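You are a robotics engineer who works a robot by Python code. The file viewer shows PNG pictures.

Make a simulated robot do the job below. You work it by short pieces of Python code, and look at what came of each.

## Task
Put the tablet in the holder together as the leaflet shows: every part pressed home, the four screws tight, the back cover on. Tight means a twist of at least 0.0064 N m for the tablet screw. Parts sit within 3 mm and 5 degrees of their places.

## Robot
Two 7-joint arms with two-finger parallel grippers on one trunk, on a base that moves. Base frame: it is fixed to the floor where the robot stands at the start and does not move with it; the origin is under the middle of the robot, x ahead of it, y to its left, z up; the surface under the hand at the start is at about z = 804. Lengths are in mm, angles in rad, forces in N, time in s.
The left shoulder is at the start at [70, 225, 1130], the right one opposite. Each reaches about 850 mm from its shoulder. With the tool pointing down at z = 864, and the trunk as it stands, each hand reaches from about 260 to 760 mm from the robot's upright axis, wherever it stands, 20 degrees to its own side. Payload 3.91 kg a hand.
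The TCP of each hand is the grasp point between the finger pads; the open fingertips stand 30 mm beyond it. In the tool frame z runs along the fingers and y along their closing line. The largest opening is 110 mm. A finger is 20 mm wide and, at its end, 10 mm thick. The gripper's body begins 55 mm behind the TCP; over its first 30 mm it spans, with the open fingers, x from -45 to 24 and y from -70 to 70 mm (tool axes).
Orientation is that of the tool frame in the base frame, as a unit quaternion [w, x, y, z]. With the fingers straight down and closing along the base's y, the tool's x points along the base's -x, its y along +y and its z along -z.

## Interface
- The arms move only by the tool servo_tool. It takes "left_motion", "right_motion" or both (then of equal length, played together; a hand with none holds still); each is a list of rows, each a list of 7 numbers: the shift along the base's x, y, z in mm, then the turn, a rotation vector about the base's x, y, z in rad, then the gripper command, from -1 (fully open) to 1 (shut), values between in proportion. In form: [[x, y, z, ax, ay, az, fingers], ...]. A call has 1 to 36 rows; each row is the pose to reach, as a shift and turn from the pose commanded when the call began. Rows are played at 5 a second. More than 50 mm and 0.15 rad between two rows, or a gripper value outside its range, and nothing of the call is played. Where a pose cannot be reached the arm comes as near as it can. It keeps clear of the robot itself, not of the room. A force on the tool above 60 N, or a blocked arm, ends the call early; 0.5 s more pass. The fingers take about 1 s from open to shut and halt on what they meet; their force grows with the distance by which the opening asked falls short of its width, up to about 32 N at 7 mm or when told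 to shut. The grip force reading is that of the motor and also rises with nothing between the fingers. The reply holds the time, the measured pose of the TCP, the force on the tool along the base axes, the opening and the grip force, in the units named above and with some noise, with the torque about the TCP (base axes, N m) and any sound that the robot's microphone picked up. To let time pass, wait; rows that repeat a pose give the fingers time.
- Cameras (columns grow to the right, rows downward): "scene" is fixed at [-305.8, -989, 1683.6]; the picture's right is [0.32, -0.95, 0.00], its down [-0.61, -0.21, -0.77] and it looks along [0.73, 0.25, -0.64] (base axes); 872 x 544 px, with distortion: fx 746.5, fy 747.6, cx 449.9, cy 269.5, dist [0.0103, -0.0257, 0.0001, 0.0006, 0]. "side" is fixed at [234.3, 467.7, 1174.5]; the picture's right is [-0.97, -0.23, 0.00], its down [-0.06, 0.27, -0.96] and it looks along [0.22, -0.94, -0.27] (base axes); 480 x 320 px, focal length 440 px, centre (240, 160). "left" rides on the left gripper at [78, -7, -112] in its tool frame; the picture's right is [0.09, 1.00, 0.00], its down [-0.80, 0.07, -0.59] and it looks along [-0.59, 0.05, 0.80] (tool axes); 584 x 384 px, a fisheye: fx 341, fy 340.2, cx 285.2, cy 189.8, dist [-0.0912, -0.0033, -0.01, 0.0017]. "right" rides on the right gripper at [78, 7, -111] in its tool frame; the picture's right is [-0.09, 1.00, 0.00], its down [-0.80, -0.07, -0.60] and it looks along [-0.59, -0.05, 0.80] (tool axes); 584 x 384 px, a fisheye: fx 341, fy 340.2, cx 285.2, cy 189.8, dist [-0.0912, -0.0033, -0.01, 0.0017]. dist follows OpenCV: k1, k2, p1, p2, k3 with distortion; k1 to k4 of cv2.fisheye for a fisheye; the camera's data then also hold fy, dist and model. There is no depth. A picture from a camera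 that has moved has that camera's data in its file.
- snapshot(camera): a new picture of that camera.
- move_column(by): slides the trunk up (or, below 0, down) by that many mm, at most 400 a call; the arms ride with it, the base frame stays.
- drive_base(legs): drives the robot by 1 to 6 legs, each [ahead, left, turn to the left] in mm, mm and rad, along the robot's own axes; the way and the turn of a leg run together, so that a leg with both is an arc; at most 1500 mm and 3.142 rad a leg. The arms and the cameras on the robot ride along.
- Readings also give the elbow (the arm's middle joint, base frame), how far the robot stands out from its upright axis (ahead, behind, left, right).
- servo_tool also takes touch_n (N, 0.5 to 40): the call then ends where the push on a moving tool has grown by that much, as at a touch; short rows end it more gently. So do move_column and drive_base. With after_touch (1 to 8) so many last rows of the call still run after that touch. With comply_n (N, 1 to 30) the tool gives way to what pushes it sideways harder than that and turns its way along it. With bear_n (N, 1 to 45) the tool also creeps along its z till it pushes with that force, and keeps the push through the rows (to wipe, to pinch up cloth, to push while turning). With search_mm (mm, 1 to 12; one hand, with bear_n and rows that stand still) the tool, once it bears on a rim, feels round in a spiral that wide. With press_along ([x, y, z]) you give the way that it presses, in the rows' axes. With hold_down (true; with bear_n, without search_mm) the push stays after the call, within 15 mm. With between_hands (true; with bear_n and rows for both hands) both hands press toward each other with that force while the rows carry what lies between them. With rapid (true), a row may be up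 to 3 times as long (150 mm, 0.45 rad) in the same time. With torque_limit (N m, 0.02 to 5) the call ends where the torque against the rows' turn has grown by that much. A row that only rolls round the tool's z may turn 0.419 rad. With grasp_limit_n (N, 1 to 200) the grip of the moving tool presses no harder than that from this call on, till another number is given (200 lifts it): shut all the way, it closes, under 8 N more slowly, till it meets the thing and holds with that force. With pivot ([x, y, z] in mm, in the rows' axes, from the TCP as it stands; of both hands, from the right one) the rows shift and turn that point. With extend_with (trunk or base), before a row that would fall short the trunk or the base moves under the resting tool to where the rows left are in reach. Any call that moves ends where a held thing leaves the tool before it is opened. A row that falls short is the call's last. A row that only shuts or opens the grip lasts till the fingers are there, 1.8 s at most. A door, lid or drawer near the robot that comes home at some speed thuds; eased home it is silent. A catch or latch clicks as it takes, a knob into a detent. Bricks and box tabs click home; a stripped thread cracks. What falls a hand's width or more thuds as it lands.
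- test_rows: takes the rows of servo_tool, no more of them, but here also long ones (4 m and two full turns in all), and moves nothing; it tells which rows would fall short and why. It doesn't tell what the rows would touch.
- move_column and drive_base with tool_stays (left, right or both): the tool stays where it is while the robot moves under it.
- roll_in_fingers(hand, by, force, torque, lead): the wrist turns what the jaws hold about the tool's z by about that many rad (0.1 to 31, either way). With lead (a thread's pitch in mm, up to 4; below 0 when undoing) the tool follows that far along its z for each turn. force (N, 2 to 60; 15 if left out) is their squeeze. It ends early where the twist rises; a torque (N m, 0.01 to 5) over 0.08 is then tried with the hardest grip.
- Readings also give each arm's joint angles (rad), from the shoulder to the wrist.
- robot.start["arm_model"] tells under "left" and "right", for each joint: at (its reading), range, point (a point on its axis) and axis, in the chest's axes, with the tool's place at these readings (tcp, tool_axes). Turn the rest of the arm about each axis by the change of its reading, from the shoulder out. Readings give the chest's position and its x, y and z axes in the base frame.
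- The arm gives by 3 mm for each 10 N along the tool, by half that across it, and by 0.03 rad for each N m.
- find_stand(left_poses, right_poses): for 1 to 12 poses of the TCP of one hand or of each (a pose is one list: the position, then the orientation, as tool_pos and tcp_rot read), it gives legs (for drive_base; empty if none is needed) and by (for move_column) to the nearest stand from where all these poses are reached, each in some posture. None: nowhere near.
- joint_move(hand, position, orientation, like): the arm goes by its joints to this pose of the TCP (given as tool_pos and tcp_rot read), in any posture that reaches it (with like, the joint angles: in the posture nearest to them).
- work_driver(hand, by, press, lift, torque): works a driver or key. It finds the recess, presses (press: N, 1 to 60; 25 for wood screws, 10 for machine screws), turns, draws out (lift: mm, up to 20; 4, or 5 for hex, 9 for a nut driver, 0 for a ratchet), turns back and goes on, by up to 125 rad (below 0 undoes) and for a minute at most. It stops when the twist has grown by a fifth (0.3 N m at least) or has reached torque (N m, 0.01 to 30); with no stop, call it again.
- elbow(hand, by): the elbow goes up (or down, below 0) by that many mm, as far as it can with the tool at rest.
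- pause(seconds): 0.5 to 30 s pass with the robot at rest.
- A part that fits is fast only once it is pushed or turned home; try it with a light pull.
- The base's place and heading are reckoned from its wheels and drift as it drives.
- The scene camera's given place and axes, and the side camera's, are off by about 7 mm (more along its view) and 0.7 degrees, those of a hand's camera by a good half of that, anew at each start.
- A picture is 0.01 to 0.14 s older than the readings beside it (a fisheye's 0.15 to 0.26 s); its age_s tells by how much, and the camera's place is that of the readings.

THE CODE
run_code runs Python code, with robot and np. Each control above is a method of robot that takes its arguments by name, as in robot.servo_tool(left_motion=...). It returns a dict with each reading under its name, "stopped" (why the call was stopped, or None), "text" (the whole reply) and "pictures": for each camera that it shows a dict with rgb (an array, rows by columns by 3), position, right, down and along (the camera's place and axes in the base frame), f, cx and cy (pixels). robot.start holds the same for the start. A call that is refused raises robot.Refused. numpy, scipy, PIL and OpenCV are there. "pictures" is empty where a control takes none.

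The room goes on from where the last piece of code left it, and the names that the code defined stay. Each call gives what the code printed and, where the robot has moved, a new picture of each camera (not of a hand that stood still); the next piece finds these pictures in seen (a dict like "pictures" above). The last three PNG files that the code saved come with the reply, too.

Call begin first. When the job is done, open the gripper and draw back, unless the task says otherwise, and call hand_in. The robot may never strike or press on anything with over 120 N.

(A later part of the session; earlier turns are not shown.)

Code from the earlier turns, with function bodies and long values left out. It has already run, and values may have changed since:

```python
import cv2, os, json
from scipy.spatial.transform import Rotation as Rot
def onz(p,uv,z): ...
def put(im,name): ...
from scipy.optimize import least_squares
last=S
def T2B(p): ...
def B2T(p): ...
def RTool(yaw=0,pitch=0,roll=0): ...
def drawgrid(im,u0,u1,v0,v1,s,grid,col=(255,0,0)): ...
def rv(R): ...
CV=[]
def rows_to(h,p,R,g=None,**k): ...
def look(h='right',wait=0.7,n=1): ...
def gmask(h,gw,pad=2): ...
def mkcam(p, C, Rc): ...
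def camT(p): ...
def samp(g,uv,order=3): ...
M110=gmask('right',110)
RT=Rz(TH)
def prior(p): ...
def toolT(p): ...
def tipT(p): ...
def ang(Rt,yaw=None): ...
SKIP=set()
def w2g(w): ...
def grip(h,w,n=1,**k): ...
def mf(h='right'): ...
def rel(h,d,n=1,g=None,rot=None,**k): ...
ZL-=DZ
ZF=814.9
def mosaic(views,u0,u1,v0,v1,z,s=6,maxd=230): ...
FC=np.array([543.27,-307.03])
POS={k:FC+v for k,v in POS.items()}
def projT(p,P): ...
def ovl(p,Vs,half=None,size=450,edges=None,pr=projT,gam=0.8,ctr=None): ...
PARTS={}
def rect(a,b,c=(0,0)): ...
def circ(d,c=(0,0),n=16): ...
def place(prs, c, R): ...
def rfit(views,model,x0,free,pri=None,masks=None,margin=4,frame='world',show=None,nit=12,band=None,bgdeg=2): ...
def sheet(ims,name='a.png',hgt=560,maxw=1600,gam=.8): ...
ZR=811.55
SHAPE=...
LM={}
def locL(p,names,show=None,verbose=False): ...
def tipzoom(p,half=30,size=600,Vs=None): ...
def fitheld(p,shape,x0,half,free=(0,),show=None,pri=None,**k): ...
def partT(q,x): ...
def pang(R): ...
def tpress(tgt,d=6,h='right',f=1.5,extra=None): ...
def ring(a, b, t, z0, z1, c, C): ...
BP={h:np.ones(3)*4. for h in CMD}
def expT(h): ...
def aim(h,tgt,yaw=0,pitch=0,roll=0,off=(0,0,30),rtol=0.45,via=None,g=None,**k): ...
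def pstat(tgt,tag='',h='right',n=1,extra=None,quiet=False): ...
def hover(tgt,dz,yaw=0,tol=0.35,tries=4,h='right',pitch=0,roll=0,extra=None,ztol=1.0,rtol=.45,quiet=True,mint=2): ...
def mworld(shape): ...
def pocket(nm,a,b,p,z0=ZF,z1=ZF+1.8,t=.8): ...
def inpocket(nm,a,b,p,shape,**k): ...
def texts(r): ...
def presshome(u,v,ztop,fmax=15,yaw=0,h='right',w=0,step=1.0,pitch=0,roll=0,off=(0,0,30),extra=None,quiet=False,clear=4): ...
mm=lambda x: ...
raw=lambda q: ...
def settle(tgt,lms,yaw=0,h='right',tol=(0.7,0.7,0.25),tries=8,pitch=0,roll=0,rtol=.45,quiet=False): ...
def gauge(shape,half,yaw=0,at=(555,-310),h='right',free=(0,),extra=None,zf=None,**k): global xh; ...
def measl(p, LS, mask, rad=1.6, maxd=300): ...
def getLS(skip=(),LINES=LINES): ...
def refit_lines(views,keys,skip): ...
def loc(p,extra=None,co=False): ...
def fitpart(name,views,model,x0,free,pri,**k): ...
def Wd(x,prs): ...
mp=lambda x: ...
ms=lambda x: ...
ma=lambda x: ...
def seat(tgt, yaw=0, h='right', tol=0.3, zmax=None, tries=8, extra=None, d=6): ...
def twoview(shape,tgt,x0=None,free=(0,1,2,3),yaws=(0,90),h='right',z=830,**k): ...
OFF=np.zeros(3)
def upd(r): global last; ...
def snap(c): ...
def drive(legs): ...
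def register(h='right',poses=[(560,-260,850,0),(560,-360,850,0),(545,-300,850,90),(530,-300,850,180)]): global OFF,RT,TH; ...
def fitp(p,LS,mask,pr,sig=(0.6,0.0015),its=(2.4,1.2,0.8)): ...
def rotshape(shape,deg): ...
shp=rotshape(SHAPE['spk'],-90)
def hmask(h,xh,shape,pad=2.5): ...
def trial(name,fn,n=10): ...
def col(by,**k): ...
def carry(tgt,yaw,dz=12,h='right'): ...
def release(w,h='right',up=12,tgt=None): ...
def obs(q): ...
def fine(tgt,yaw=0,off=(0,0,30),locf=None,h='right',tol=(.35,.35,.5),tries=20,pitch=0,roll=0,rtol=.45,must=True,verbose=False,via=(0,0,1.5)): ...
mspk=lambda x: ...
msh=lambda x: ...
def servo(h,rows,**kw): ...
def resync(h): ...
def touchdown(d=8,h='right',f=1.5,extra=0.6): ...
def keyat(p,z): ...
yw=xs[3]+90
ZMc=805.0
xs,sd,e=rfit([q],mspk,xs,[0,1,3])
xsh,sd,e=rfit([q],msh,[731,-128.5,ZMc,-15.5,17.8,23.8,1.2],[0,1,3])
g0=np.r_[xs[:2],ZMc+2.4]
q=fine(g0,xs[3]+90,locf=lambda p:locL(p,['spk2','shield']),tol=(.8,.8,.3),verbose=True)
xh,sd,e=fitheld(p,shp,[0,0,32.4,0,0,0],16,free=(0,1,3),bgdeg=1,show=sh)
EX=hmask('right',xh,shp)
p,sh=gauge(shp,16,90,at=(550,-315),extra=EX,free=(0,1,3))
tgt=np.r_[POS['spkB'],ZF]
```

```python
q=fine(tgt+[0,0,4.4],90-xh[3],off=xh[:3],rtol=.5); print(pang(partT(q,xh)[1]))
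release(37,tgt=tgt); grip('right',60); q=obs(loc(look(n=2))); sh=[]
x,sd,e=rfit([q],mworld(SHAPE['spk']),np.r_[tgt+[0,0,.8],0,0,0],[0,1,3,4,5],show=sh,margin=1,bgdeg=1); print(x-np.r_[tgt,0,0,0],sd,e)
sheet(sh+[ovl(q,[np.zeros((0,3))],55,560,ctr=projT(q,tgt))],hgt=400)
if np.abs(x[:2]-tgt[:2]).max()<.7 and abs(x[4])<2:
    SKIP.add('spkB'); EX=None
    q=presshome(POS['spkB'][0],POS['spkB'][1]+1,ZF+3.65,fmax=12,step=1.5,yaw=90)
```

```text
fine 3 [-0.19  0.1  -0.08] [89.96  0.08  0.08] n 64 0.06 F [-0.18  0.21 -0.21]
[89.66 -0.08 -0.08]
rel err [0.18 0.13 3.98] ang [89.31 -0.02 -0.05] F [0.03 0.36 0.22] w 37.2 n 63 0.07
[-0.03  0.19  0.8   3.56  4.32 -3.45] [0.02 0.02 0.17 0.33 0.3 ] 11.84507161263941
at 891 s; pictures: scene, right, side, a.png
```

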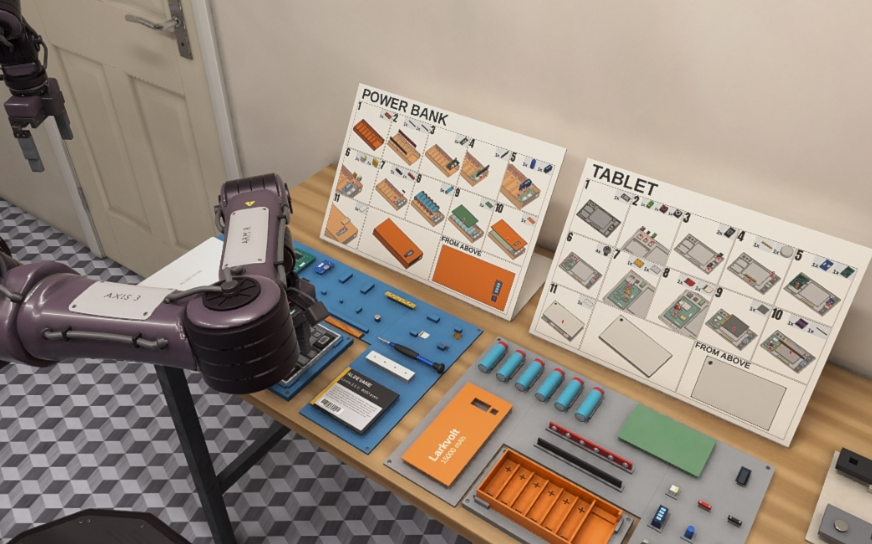

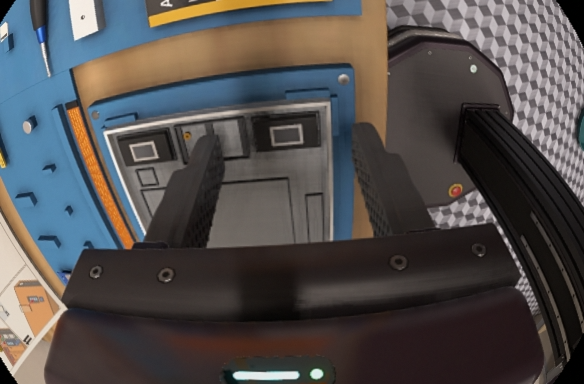

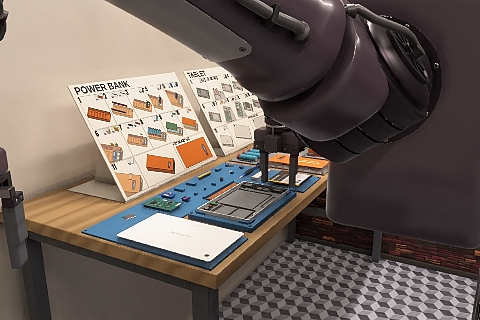

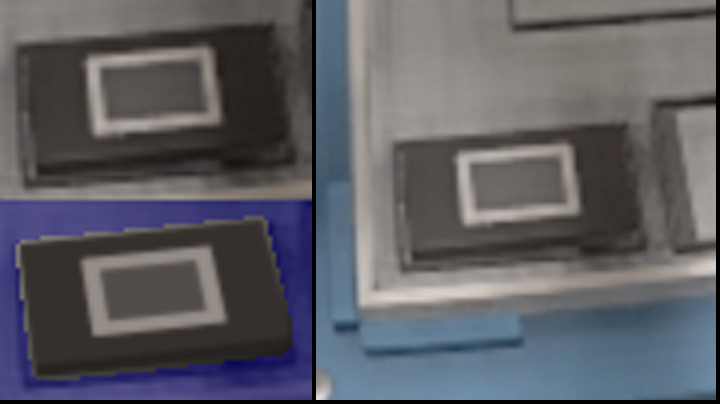

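```python
EX=None; SKIP.add('spkB')
vs=[q]; aim('right',(503,-395,830),180); vs.append(obs(loc(look(n=2))))
for nm in ['spkB','spkA']:
    t=np.r_[POS[nm],ZF,0,0,0]; sh=[]
    try:
        x,sd,e=rfit(vs,mworld(SHAPE['spk'][1:]),t+[0,0,1,0,0,0],range(6),margin=3,bgdeg=1,show=sh); print(nm,x-t,sd,e)
    except Exception as ex: print(ex)
sheet([ovl(v,[np.zeros((0,3))],55,560,ctr=projT(v,tgt)) for v in vs],hgt=500)
```

```text
spkB [0.19 0.34 1.27 1.02 0.98 2.32] [0.01 0.01 0.03 0.09 0.18 0.14] 9.121002547088697
cannot reshape array of size 0 into shape (0,3,45,3,newaxis)
at 895 s; pictures: scene, right, side, a.png
```

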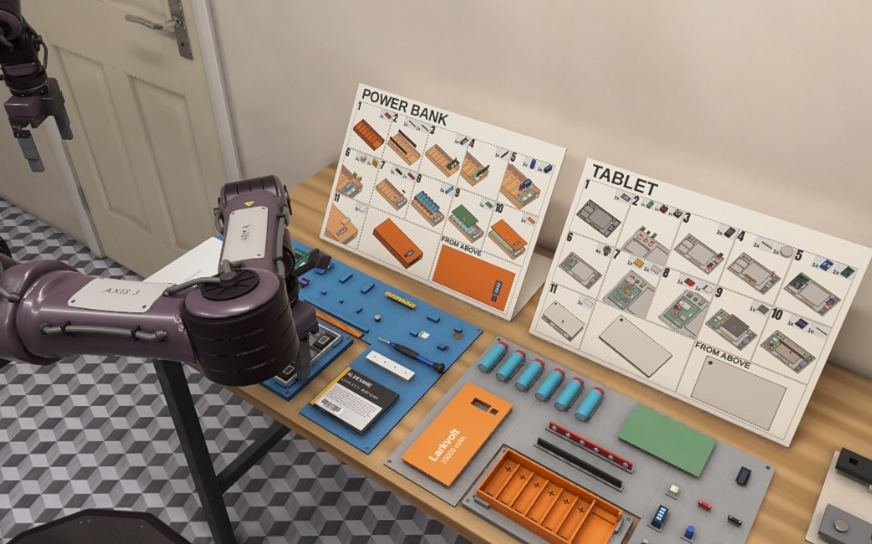

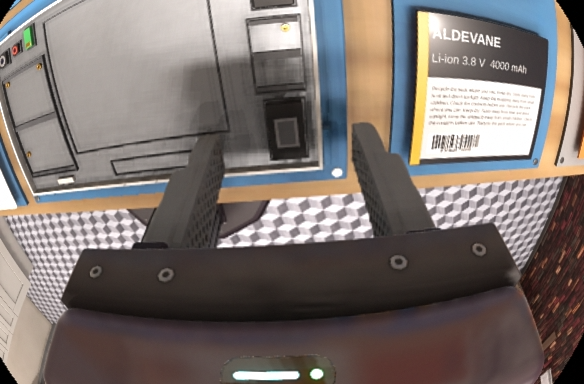

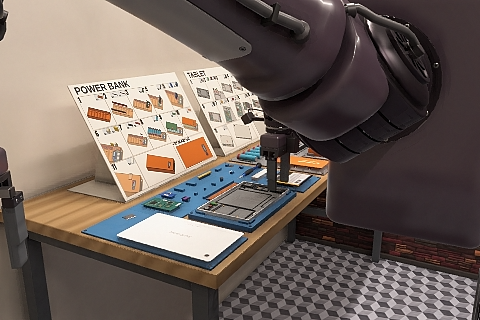

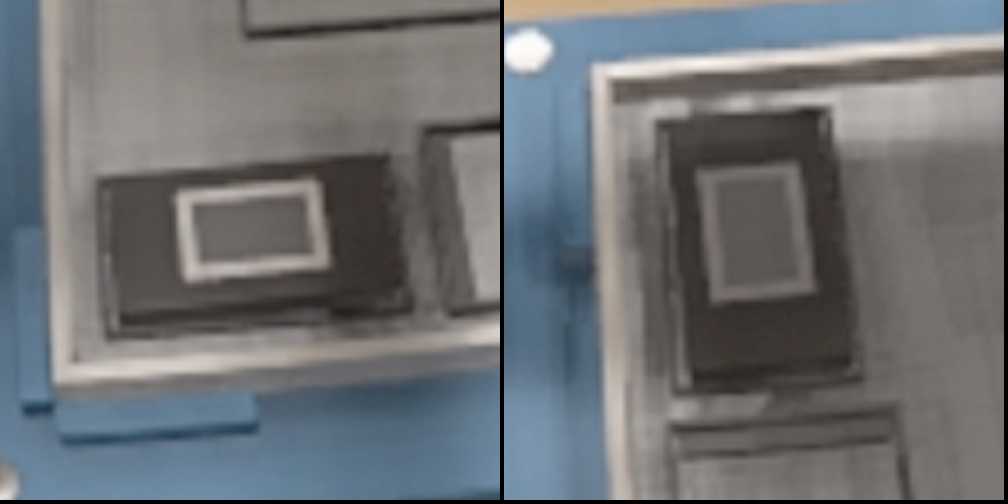

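```python
q=presshome(POS['spkB'][0],POS['spkB'][1]+1,ZF+3.65,fmax=12,step=1.5,yaw=180,quiet=True)
aim('right',(620,-420,860),90,g=w2g(25)); aim('right',(740,-431.7,835),0); q=obs(prior(look()))
xa=PARTS['ant'].copy(); sh=[]
x,sd,e=rfit([q],ma,xa,[0,1,3],band=3,show=sh); print(x,e)
sheet(sh+[tipzoom(q,half=90)],hgt=400)
```

```text
>> heard: snap
['heard: snap', "stopped in row 7 (right hand): the force on the tool changed by as much as was asked; the commanded pose now lies on the row's line, as far along as the tool got"]
  touch at [-0.67 -0.2   1.34] F [-0.77  1.03  2.15]
  end [-0.68 -0.19  1.26] [-4.69  0.34 12.32]
[ 735.9  -432.16  811.55    0.07    8.21   62.17    1.86] 17.382631127677893
at 914 s; pictures: scene, right, side, a.png
```

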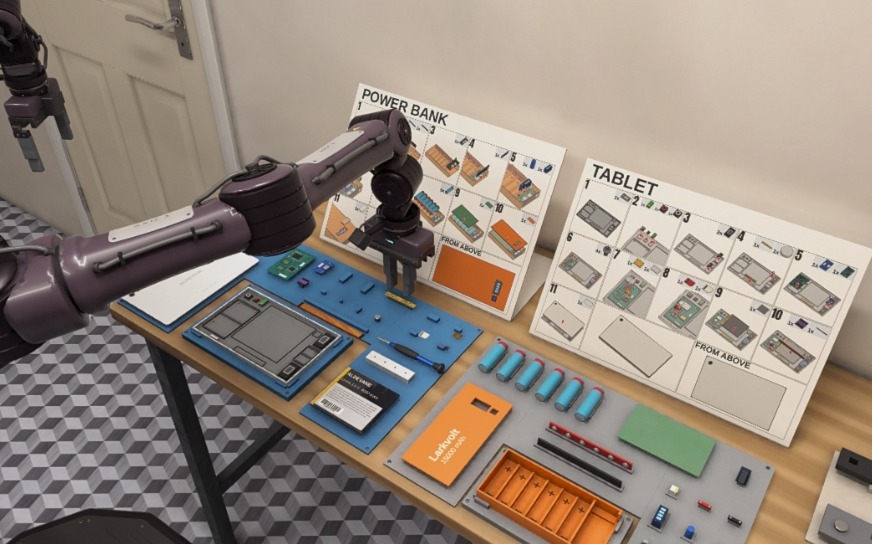

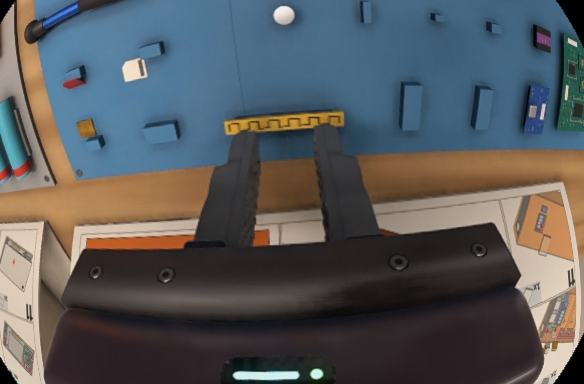

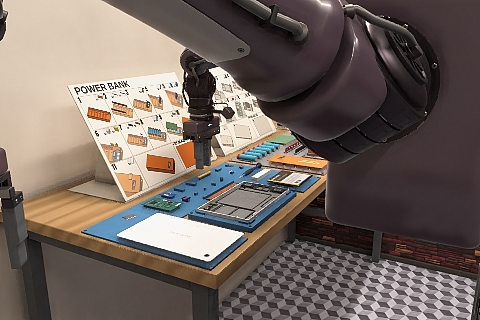

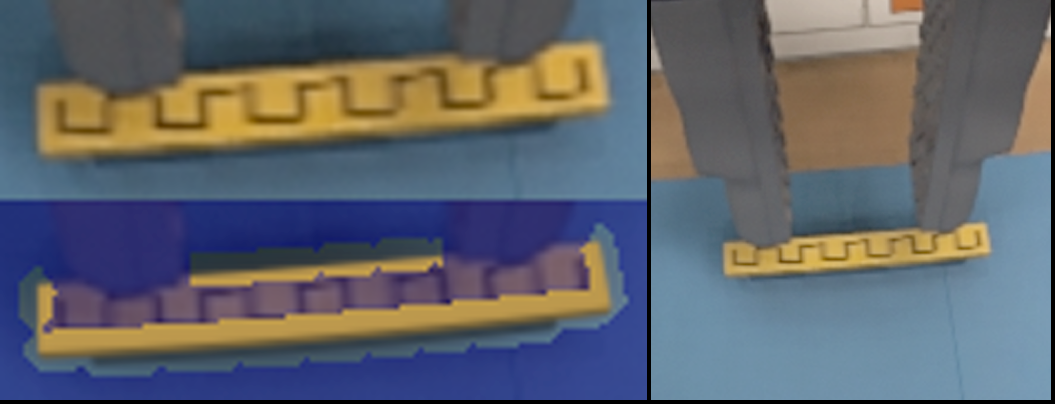

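```python
def locK(p,key,zf=806.,verbose=False,extra=None,umax=768,maxd=260):
    p=p.get('raw',p); h=p['hand']; q=prior(p)
    m=gmask(h,key['gw'],5)&gmask(h,p['gw'],5)
    if extra is not None: m=m&extra
    m=cv2.erode(m,np.ones((9,9),np.uint8)); m[:12]=0
    def hp(im):
        g=np.log(im.astype(np.float32).mean(2)+15); return np.clip(128+170*(cv2.GaussianBlur(g,(0,0),.6)-cv2.GaussianBlur(g,(0,0),4)),0,255).astype(np.uint8)
    a,b=hp(key['rgb']),hp(p['rgb'])
    pts=cv2.goodFeaturesToTrack(a,250,0.02,6,mask=m,blockSize=5).reshape(-1,2)
    W=B2T(onz(key,pts,zf)); Ck,Rk=camT(key); ok=(W[:,0]<umax)&(W[:,0]>445)&(W[:,1]<-30)&(np.linalg.norm(W-Ck,axis=1)<maxd); pts=pts[ok]; W=W[ok]
    C,Rc=camT(q)
    if np.linalg.norm(rv(Rc.T@Rk))<.25: Rc=Rk; sr=.0004
    else: sr=.0015
    g=projT(mkcam(q,C,Rc),W).astype(np.float32)
    nw,st,er=cv2.calcOpticalFlowPyrLK(a,b,pts.astype(np.float32),g.copy(),winSize=(13,13),maxLevel=1,flags=cv2.OPTFLOW_USE_INITIAL_FLOW,criteria=(3,40,.003))
    ok=(st.ravel()>0)&(np.linalg.norm(nw-g,axis=1)<8); W=W[ok]; nw=nw[ok]
    cam=lambda x: mkcam(q,C+x[:3],Rc@Rot.from_rotvec(x[3:]).as_matrix())
    f=lambda x: np.r_[(projT(cam(x),W)-nw).ravel()/.2,x[:3]/1.5,x[3:]/sr]
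    o=least_squares(f,np.zeros(6),loss='soft_l1',x_scale=[1,1,1,.005,.005,.005]); o=least_squares(f,o.x,loss='cauchy',x_scale=[1,1,1,.005,.005,.005])
    q=cam(o.x); q['n']=len(W); q['rms']=float(np.median(np.abs(o.fun[:-6]))*.2*1.48); q['raw']=p; return q
aim('right',(x[0]+1,x[1],818),0); p=touchdown(); ZT=ZR+1.9; key=keyat(p,ZT)
rel('right',(0,0,3),g=w2g(72)); grip('right',72); q=obs(locK(look(n=2),key)); print(tipT(q),q['n'],q['rms'])
sh=[]; x,sd,e=rfit([q],ma,x,[0,1,3],band=3,show=sh); print(x,e)
g0=np.r_[x[0]+3.3,x[1],ZT-1.2]; BP['right']+=.3
q=fine(g0,x[3],locf=lambda p:locK(p,key),tol=(.7,.7,.25),verbose=True)
r=grip('right',0,grasp_limit_n=12); qg=locK(look(),key); print(tipT(qg)-g0,last['right_grip_width'],last['right_grip_force'],mf())
rel('right',(0,0,25),n=4); p=look(n=2)
SHAPE['ant']=[(rect(8.1,62),0,1.9)]
xh,sd,e=fitheld(p,SHAPE['ant'],[3.3,0,30+tipT(qg)[2]-ZR,0,0,0],31,free=(0,3),bgdeg=1,show=sh,band=3); print(xh,sd,e)
sheet(sh+[tipzoom(p,half=90)],hgt=400)
```

```text
touch: read z 815.09 [0.73 0.05 1.46]
[ 736.48 -433.08  815.85] 70 0.1000768415367483
[ 735.21 -431.89  811.55    0.06    8.21   62.17    1.86] 13.59594754438429
[[ 0.37  0.65]
 [-0.36  0.31]
 [ 0.54  0.07]]
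fine 1 [0.65 0.31 0.07] [ 0.04  0.15 -0.01] n 70 0.11 F [-0.06 -0.1   0.07]
[ 0.33  0.09 -0.16] 61.3 9.5 [0.08 0.27 0.05]
[ 3.94  0.   30.54  0.02  0.    0.  ] [0.02 0.04] 18.475154928834154
at 931 s; pictures: scene, right, side, a.png
```

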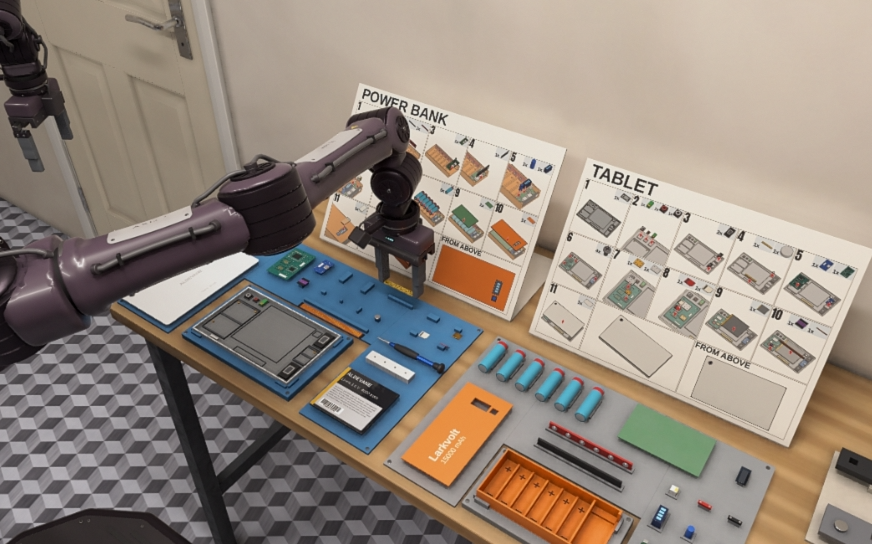

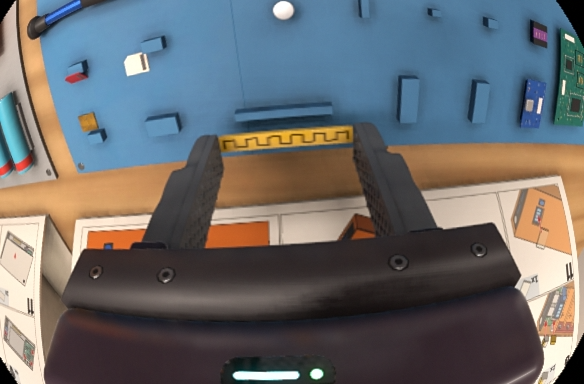

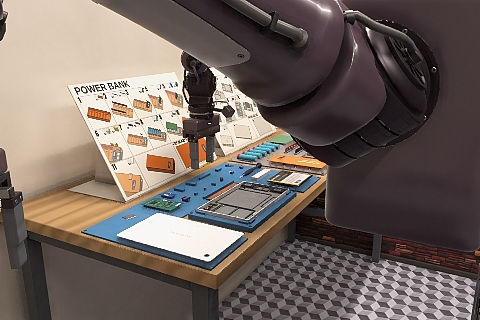

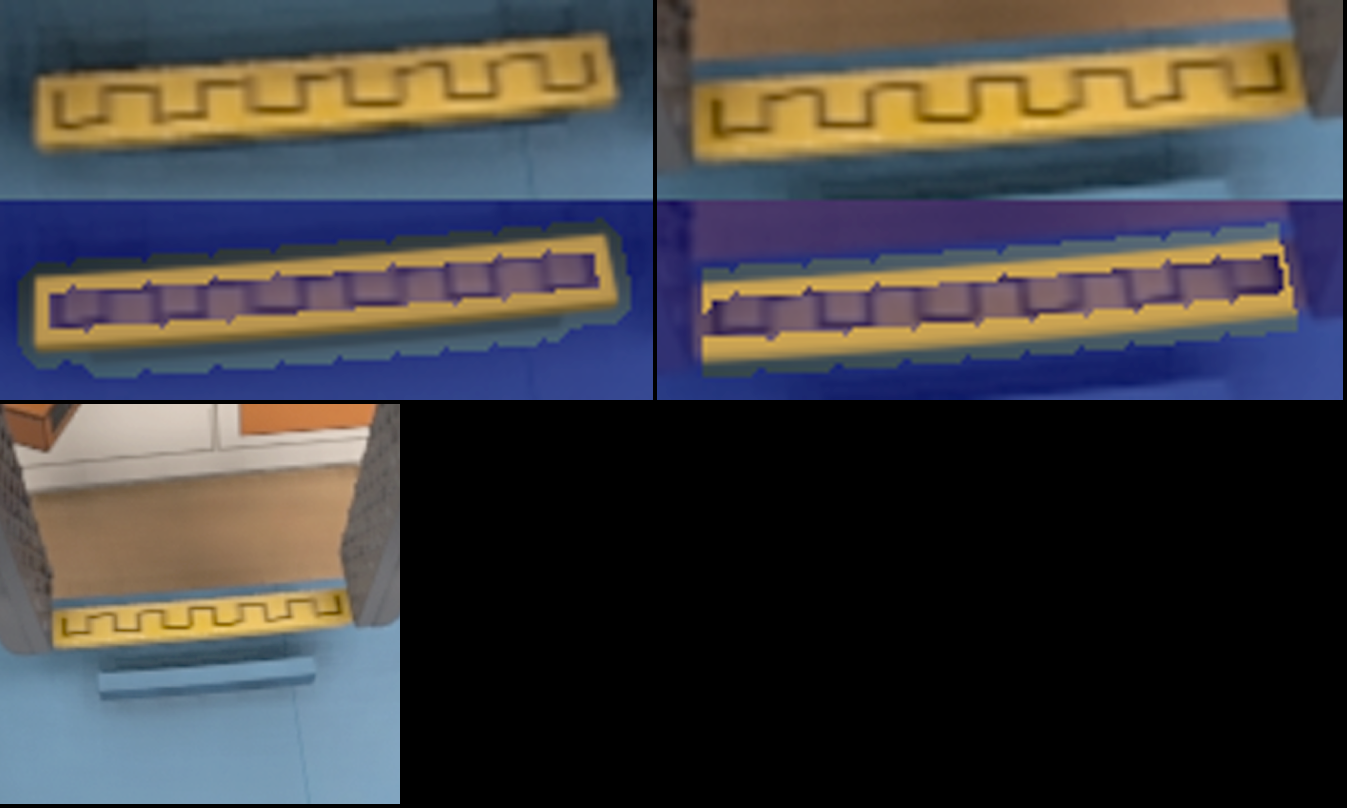

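```python
shp=SHAPE['ant']; EX=hmask('right',xh,shp)
aim('right',(650,-380,845),0)
p,sh=gauge(shp,31,0,at=(560,-315),extra=EX,free=(0,3),band=3)
tgt=np.r_[POS['ant'],ZF]
print(robot.test_rows(right_motion=rows_to('right',T2B(tgt+[4,0,40]),None,step=15))['text'],last['right_joint angles'])
```

```text
T err [-1.2  -0.08 -0.34] ang [-0.44  0.29  0.15] F [0.47 0.49 3.34] w 61.3 n 158 0.04
held [ 3.91  0.   30.19  0.08  0.    0.  ] [0.02 0.06] 12.714917288359091
every row is in reach [1.934, 0.915, -2.051, 1.986, -1.309, 0.124, 2.615]
at 943 s; pictures: scene, right, side
```

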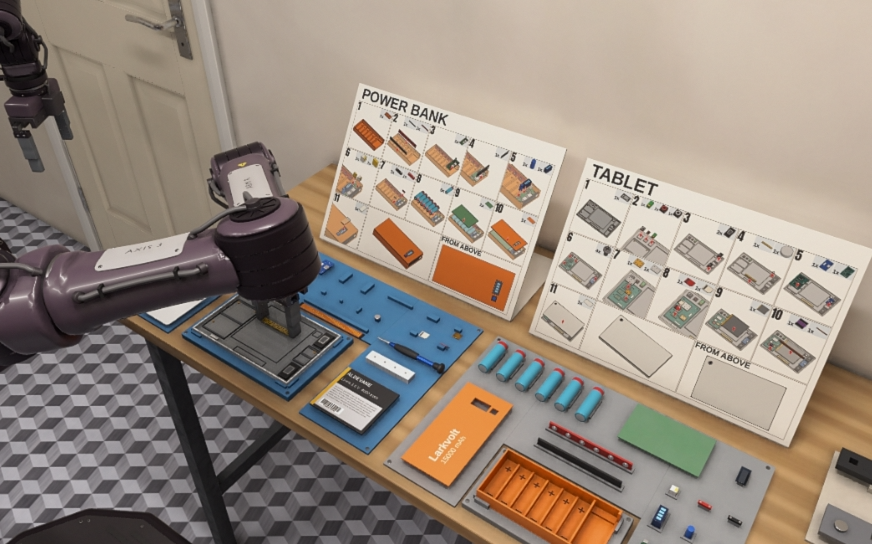

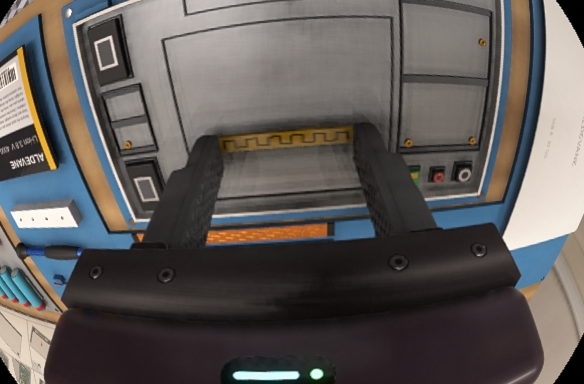

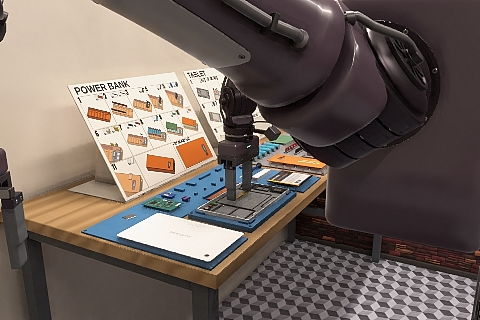

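```python
def orient(tgt,yaw,off,h='right',ytol=.2,ltol=.45,pitch=0,roll=0,locf=None,tries=12):
    locf=locf or (lambda p:loc(p,EX)); Rd=RT.T@RTool(yaw,pitch,roll)
    for i in range(tries):
        aim(h,tgt,yaw,pitch,roll,off=off,rtol=0 if i else ytol,via=np.array([0,0,1.5])); q=obs(locf(look(h))); e=rv(toolT(q)[1]@Rd.T)
        if abs(e[2])<ytol and np.hypot(*e[:2])<ltol: break
    print('orient',i+1,e); return q
carry(tgt,-xh[3],10); orient(tgt+[0,0,9],-xh[3],xh[:3])
q=fine(tgt+[0,0,2.8],-xh[3],off=xh[:3],rtol=1,tol=(.3,.35,.6)); print(pang(partT(q,xh)[1]))
release(67,tgt=tgt); grip('right',90); q=obs(loc(look(n=2))); sh=[]
x,sd,e=rfit([q],mworld(SHAPE['ant']),np.r_[tgt+[0,0,.8],0,0,0],[0,1,3],show=sh,margin=2,bgdeg=1,band=2); print(x-np.r_[tgt,0,0,0],sd,e)
put(ovl(q,[np.zeros((0,3))],80,1300,ctr=projT(q,tgt))[450:850],'a.png')
```

```text
orient 1 [ 0.06  0.02 -0.19]
fine 5 [0.23 0.21 0.06] [-0.24  0.09 -0.06] n 59 0.09 F [ 0.13 -0.4   0.13]
[-0.16 -0.09  0.06]
rel err [-0.45 -0.01  2.92] ang [-0.12 -0.25 -0.22] F [-0.05  0.09  0.02] w 66.7 n 55 0.12
[-0.31 -0.05  0.8  -0.68  0.    0.  ] [0.02 0.06 0.06] 15.258638750965872
at 959 s; pictures: scene, right, side, a.png
```

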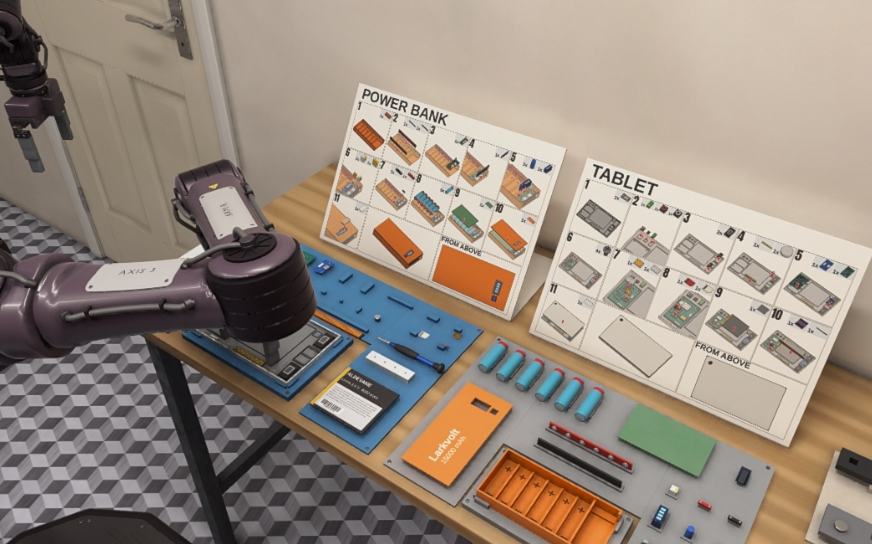

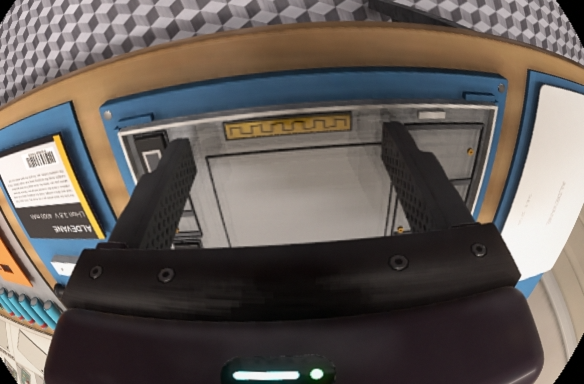

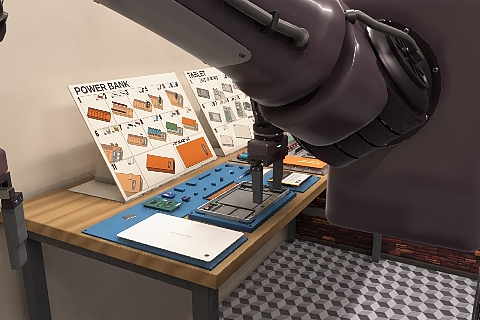

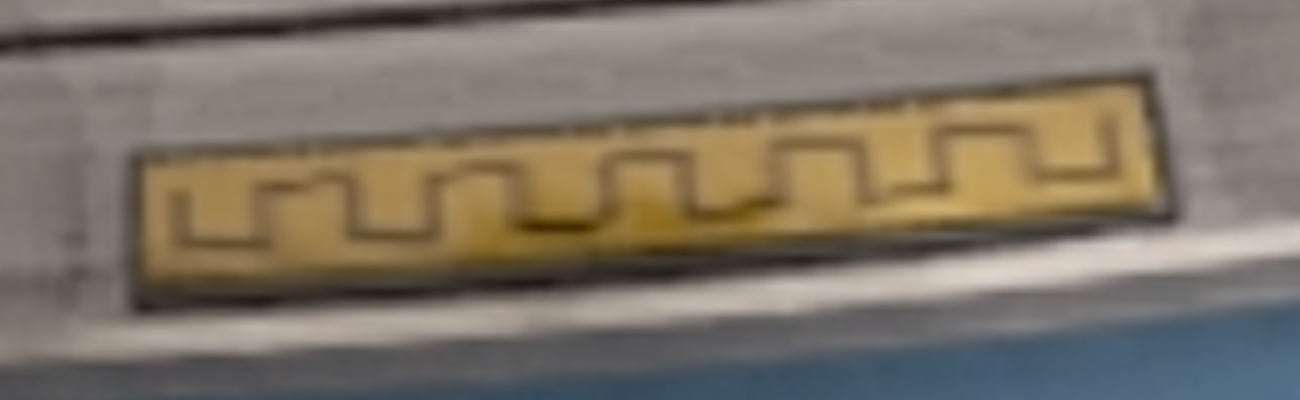

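```python
SKIP.add('ant'); EX=None
q=presshome(496.5,-321,ZF+1.9,fmax=12,step=1.5,yaw=0,quiet=True,clear=5)
aim('right',(600,-380,850),0); aim('right',(680,-426.9,835),0); q=obs(prior(look())); sh=[]
grip('right',30); q=obs(prior(look())); x,sd,e=rfit([q],mm,PARTS['motor'],[0,1],show=sh); print(x,e)
sheet(sh+[tipzoom(q,half=50)],hgt=400)
```

```text
>> heard: snap
['heard: snap', "stopped in row 16 (right hand): the force on the tool changed by as much as was asked; the commanded pose now lies on the row's line, as far along as the tool got"]
  touch at [ 0.44 -0.41  0.69] F [0.79 0.16 2.35]
  end [ 0.45 -0.34  0.45] [ 0.32 -2.35 12.13]
[ 679.37 -427.62  811.55    2.64    5.63    8.67   -0.24    0.09   10.02] 12.42457750761746
at 978 s; pictures: scene, right, side, a.png
```

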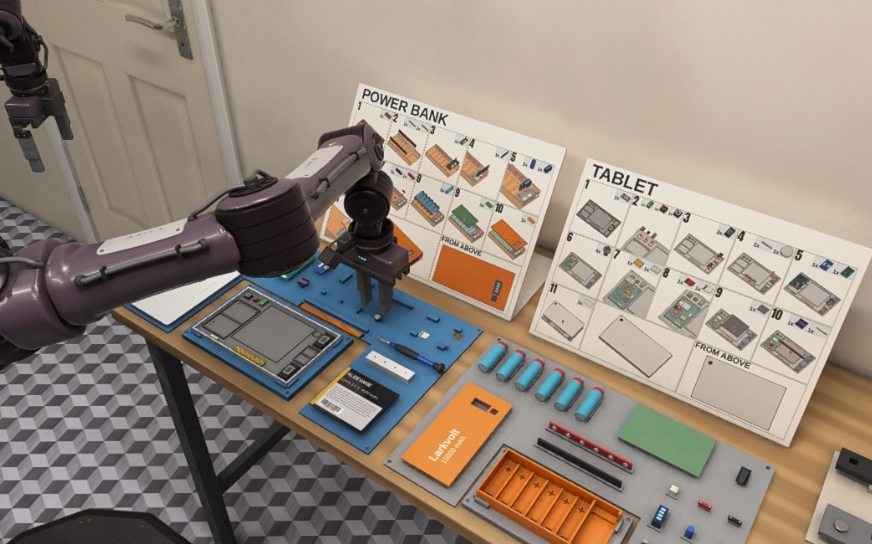

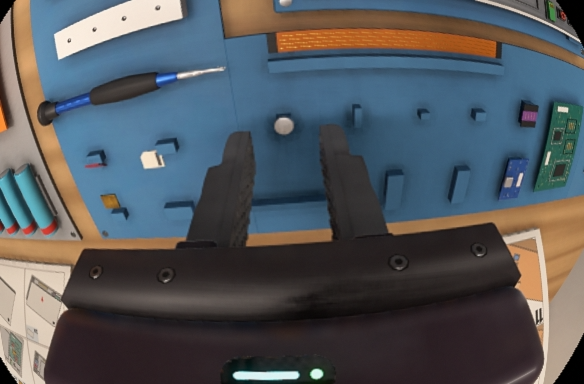

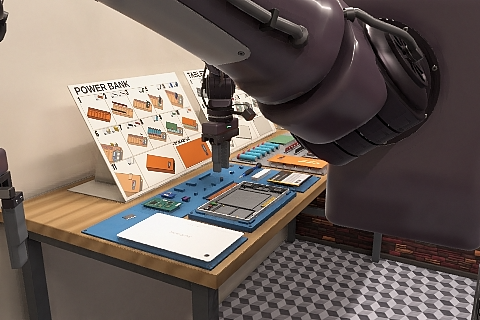

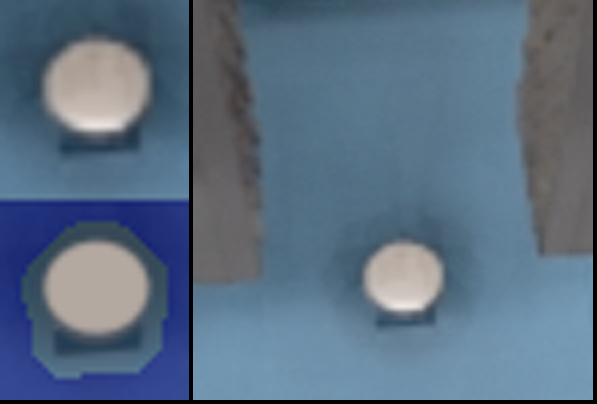

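```python
grip('right',0); aim('right',(x[0],x[1],819),0); p=touchdown(); ZT=ZR+2.7; key=keyat(p,ZT)
rel('right',(0,0,3)); grip('right',20); q=obs(locK(look(n=2),key)); print(tipT(q),q['n'],q['rms'])
sh=[]; x,sd,e=rfit([q],mm,x,[0,1],show=sh); print(x,e)
g0=np.r_[x[0],x[1],ZT-1.4]; BP['right']+=.3
q=fine(g0,0,locf=lambda p:locK(p,key),tol=(.8,.5,.25),verbose=True)
r=grip('right',0,grasp_limit_n=12); qg=locK(look(),key); print(tipT(qg)-g0,last['right_grip_width'],last['right_grip_force'],mf())
rel('right',(0,0,25),n=4); p=look(n=2)
shp=SHAPE['motor']=[(circ(10,n=20),0,2.7)]
xh,sd,e=fitheld(p,shp,[0,0,30+tipT(qg)[2]-ZR,0,0,0],5,free=(0,),bgdeg=1,show=sh); print(xh,sd,e)
EX=None
if last['right_grip_width']>7:
    p,sh2=gauge(shp,5,0,at=(560,-330))
    sheet(sh+sh2+[tipzoom(p)],hgt=400)
```

```text
touch: read z 814.12 [-0.31  0.65  2.38]
[ 682.56 -427.86  816.79] 86 0.10579793252685221
[ 680.38 -427.58  811.55    2.64    5.63    8.67   -0.24    0.09   10.02] 13.408535293704748
[[ 1.09 -0.28 -0.08 -0.05 -0.2 ]
 [-0.55 -0.47 -0.73 -0.91 -0.01]
 [ 0.11 -1.48  0.43 -0.2  -0.22]]
fine 4 [-0.2  -0.01 -0.22] [ 0.17  0.12 -0.1 ] n 85 0.11 F [ 0.07 -0.13 -0.15]
[-0.49 -0.01 -0.14] 9.0 12.6 [ 0.11 -0.04 -0.01]
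[-0.66  0.   31.16  0.    0.    0.  ] [0.07] 7.670571546955727
T err [-1.47  1.44 -0.32] ang [ 0.17 -0.22 -0.21] F [ 0.24 -0.05  1.46] w 9.0 n 160 0.06
held [-0.96  0.   30.84  0.    0.    0.  ] [0.07] 7.535821005529956
at 1009 s; pictures: scene, right, side, a.png
```

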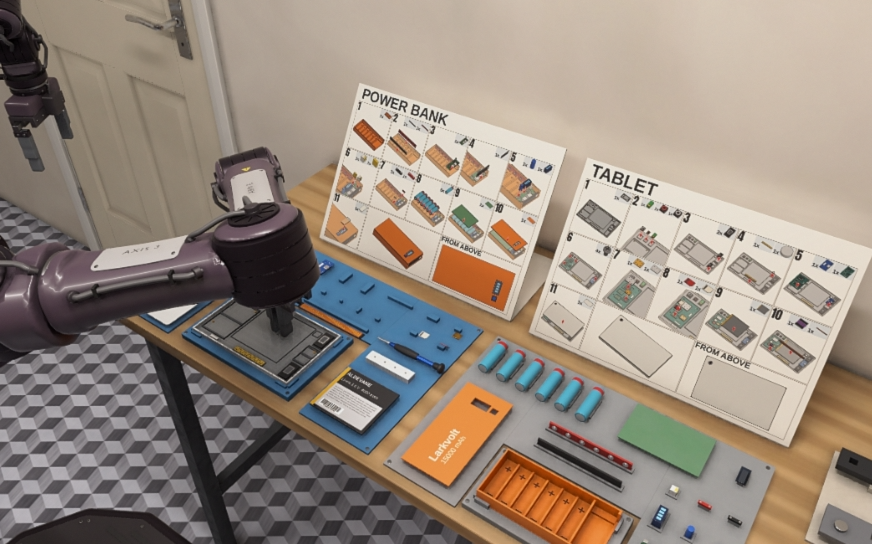

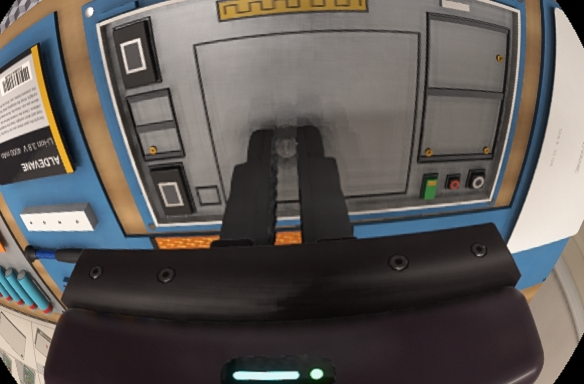

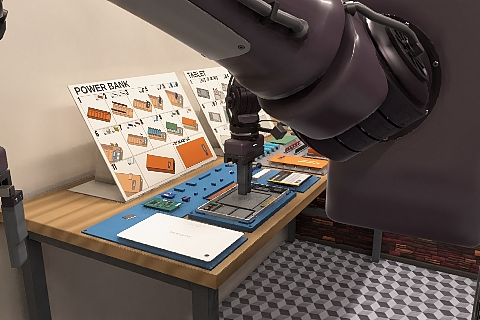

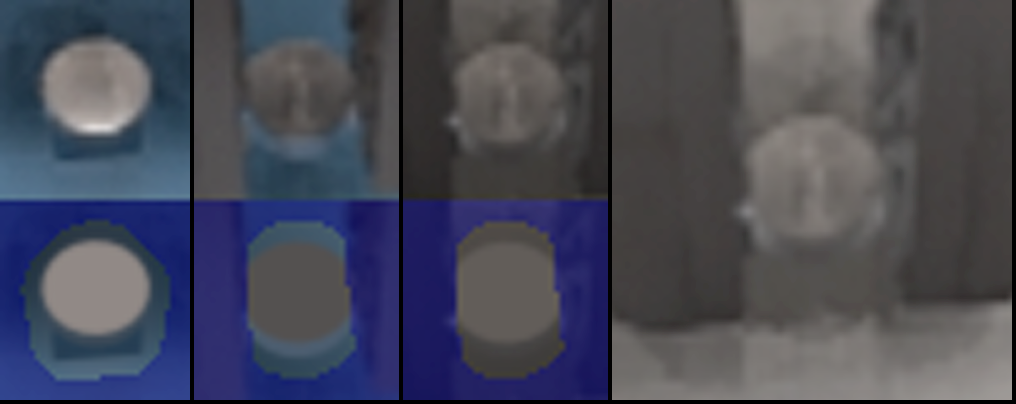

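```python
aim('right',(560,-330,835),0); aim('right',(665,-440,825),0); p=look(n=3); sh=[]
xh,sd,e=fitheld(p,shp,xh,5,free=(0,),bgdeg=1,show=sh); print(xh,sd,e)
tgt=np.r_[POS['motor'],ZF]; rel('right',(0,0,8)); carry(tgt,0,12)
q=fine(tgt+[0,0,4.7],0,off=xh[:3],rtol=.8,tol=(.35,.35,.6))
release(14,tgt=tgt); grip('right',50); q=obs(loc(look(n=2)))
x,sd,e=rfit([q],mworld([(circ(10,n=20),2.7,2.7)]),np.r_[tgt+[0,0,.8],0,0,0],[0,1],show=sh,margin=1,bgdeg=1); print(x-np.r_[tgt,0,0,0],sd,e)
sheet(sh+[ovl(q,[np.zeros((0,3))],30,560,ctr=projT(q,tgt))],hgt=400)
```

```text
[-0.68  0.   30.84  0.    0.    0.  ] [0.07] 7.821784359505897
fine 11 [-0.21  0.23  0.26] [ 0.18  0.27 -0.09] n 120 0.06 F [ 0.17 -0.05  0.15]
rel err [-0.95  0.55  5.07] ang [ 0.12 -0.11  0.07] F [ 0.13 -0.01  0.02] w 13.7 n 121 0.07
[-0.44 -0.15  0.8   0.    0.    0.  ] [0.02 0.02] 6.740888916561826
at 1037 s; pictures: scene, right, side, a.png
```

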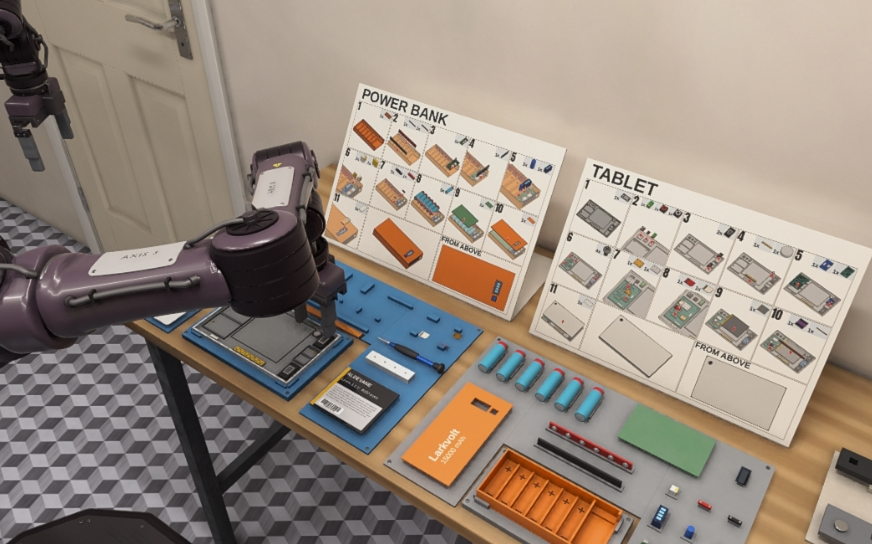

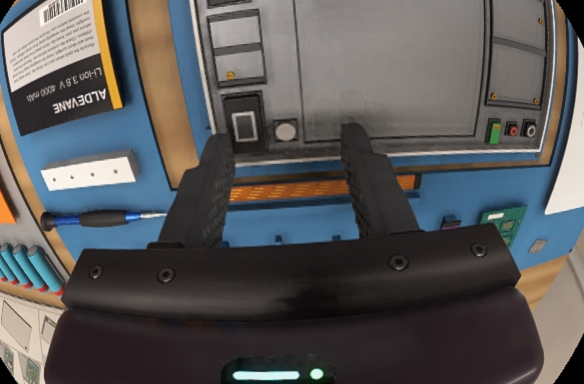

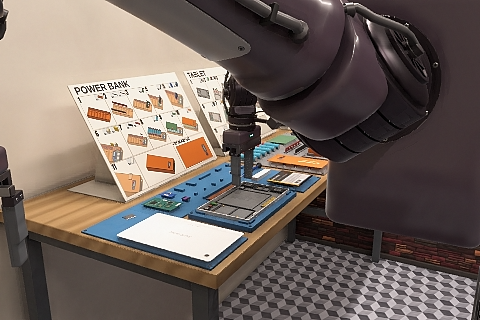

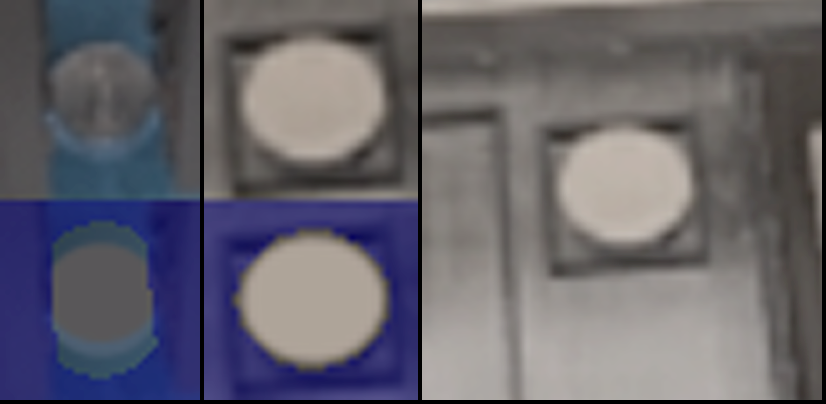

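```python
SKIP.add('motor')
q=presshome(589,-371,ZF+2.7,fmax=12,step=1.5,yaw=0,quiet=True)
CQ=[loc(dict(p,position=p['position']+OFF*0)) for p in CV] if False else None
sk=SKIP.copy(); SKIP.clear(); CQ=[]
for p in CV:
    q0=prior(p); CQ.append(fitp(q0,getLS(),M110,camT(q0),sig=(1,.003)))
SKIP.update(sk); print([round(q['rms'],2) for q in CQ])
a=mosaic(CQ,485,585,-268,-200,ZF+2.4,s=10); b=mosaic(CQ,485,585,-420,-372,ZF+2.4,s=10)
put(np.hstack([drawgrid(a,485,585,-268,-200,10,10),drawgrid(b,485,585,-420,-372,10,10)]),'a.png')
BOSS={}
for nm,c in {'b1':(570.3,-214),'b2':(570.3,-254),'b3':(514,-214),'b4':(556.3,-399)}.items():
    vs=[q_ for q_ in CQ if np.linalg.norm(camT(q_)[0]-np.r_[c,ZL])<200 and samp(M110,projT(q_,np.c_[rect(10,10,c),[ZL]*4]),0).min()>0 and projT(q_,np.r_[c,ZL])[1]>20]
    m=lambda x: place([(circ(x[3]),x[5],x[2]),(circ(x[4]),x[2],x[2])],np.r_[x[:2],0],np.eye(3))
    x,sd,e=rfit(vs,m,np.r_[c,ZF+2,4,1.5,ZF+.5],range(6),pri=[2,2,1,1,.5,.5],margin=1,bgdeg=1,nit=8); print(nm,len(vs),x,x[:2]-FC,x[2]-ZF,e); BOSS[nm]=x[:3]
```

```text
>> heard: snap
['heard: snap', "stopped in row 10 (right hand): the force on the tool changed by as much as was asked; the commanded pose now lies on the row's line, as far along as the tool got"]
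  touch at [0.68 0.25 0.74] F [0.49 1.13 2.6 ]
  end [0.62 0.37 0.58] [-0.03 -2.46 11.11]
[0.06, 0.07, 0.06, 0.08, 0.05, 0.07, 0.07, 0.07, 0.07, 0.07, 0.1, 0.07, 0.08, 0.09, 0.08, 0.09, 0.07, 0.06, 0.12, 0.06, 0.07, 0.07, 0.07, 0.07, 0.06]
b1 4 [ 570.24 -214.06  817.11    3.92    1.58  815.11] [26.97 92.97] 2.208917741388177 9.66638112568394
b2 6 [ 570.13 -254.07  817.28    3.81    1.71  814.89] [26.86 52.96] 2.378244783225 8.731872935583079
b3 5 [ 513.22 -214.23  817.33    3.92    1.59  815.08] [-30.05  92.8 ] 2.425497955671858 9.677559449827685
b4 6 [ 556.26 -399.07  816.96    3.77    1.83  814.33] [ 12.99 -92.04] 2.0580807575024664 12.521588772673462
at 1049 s; pictures: scene, right, side, a.png
```

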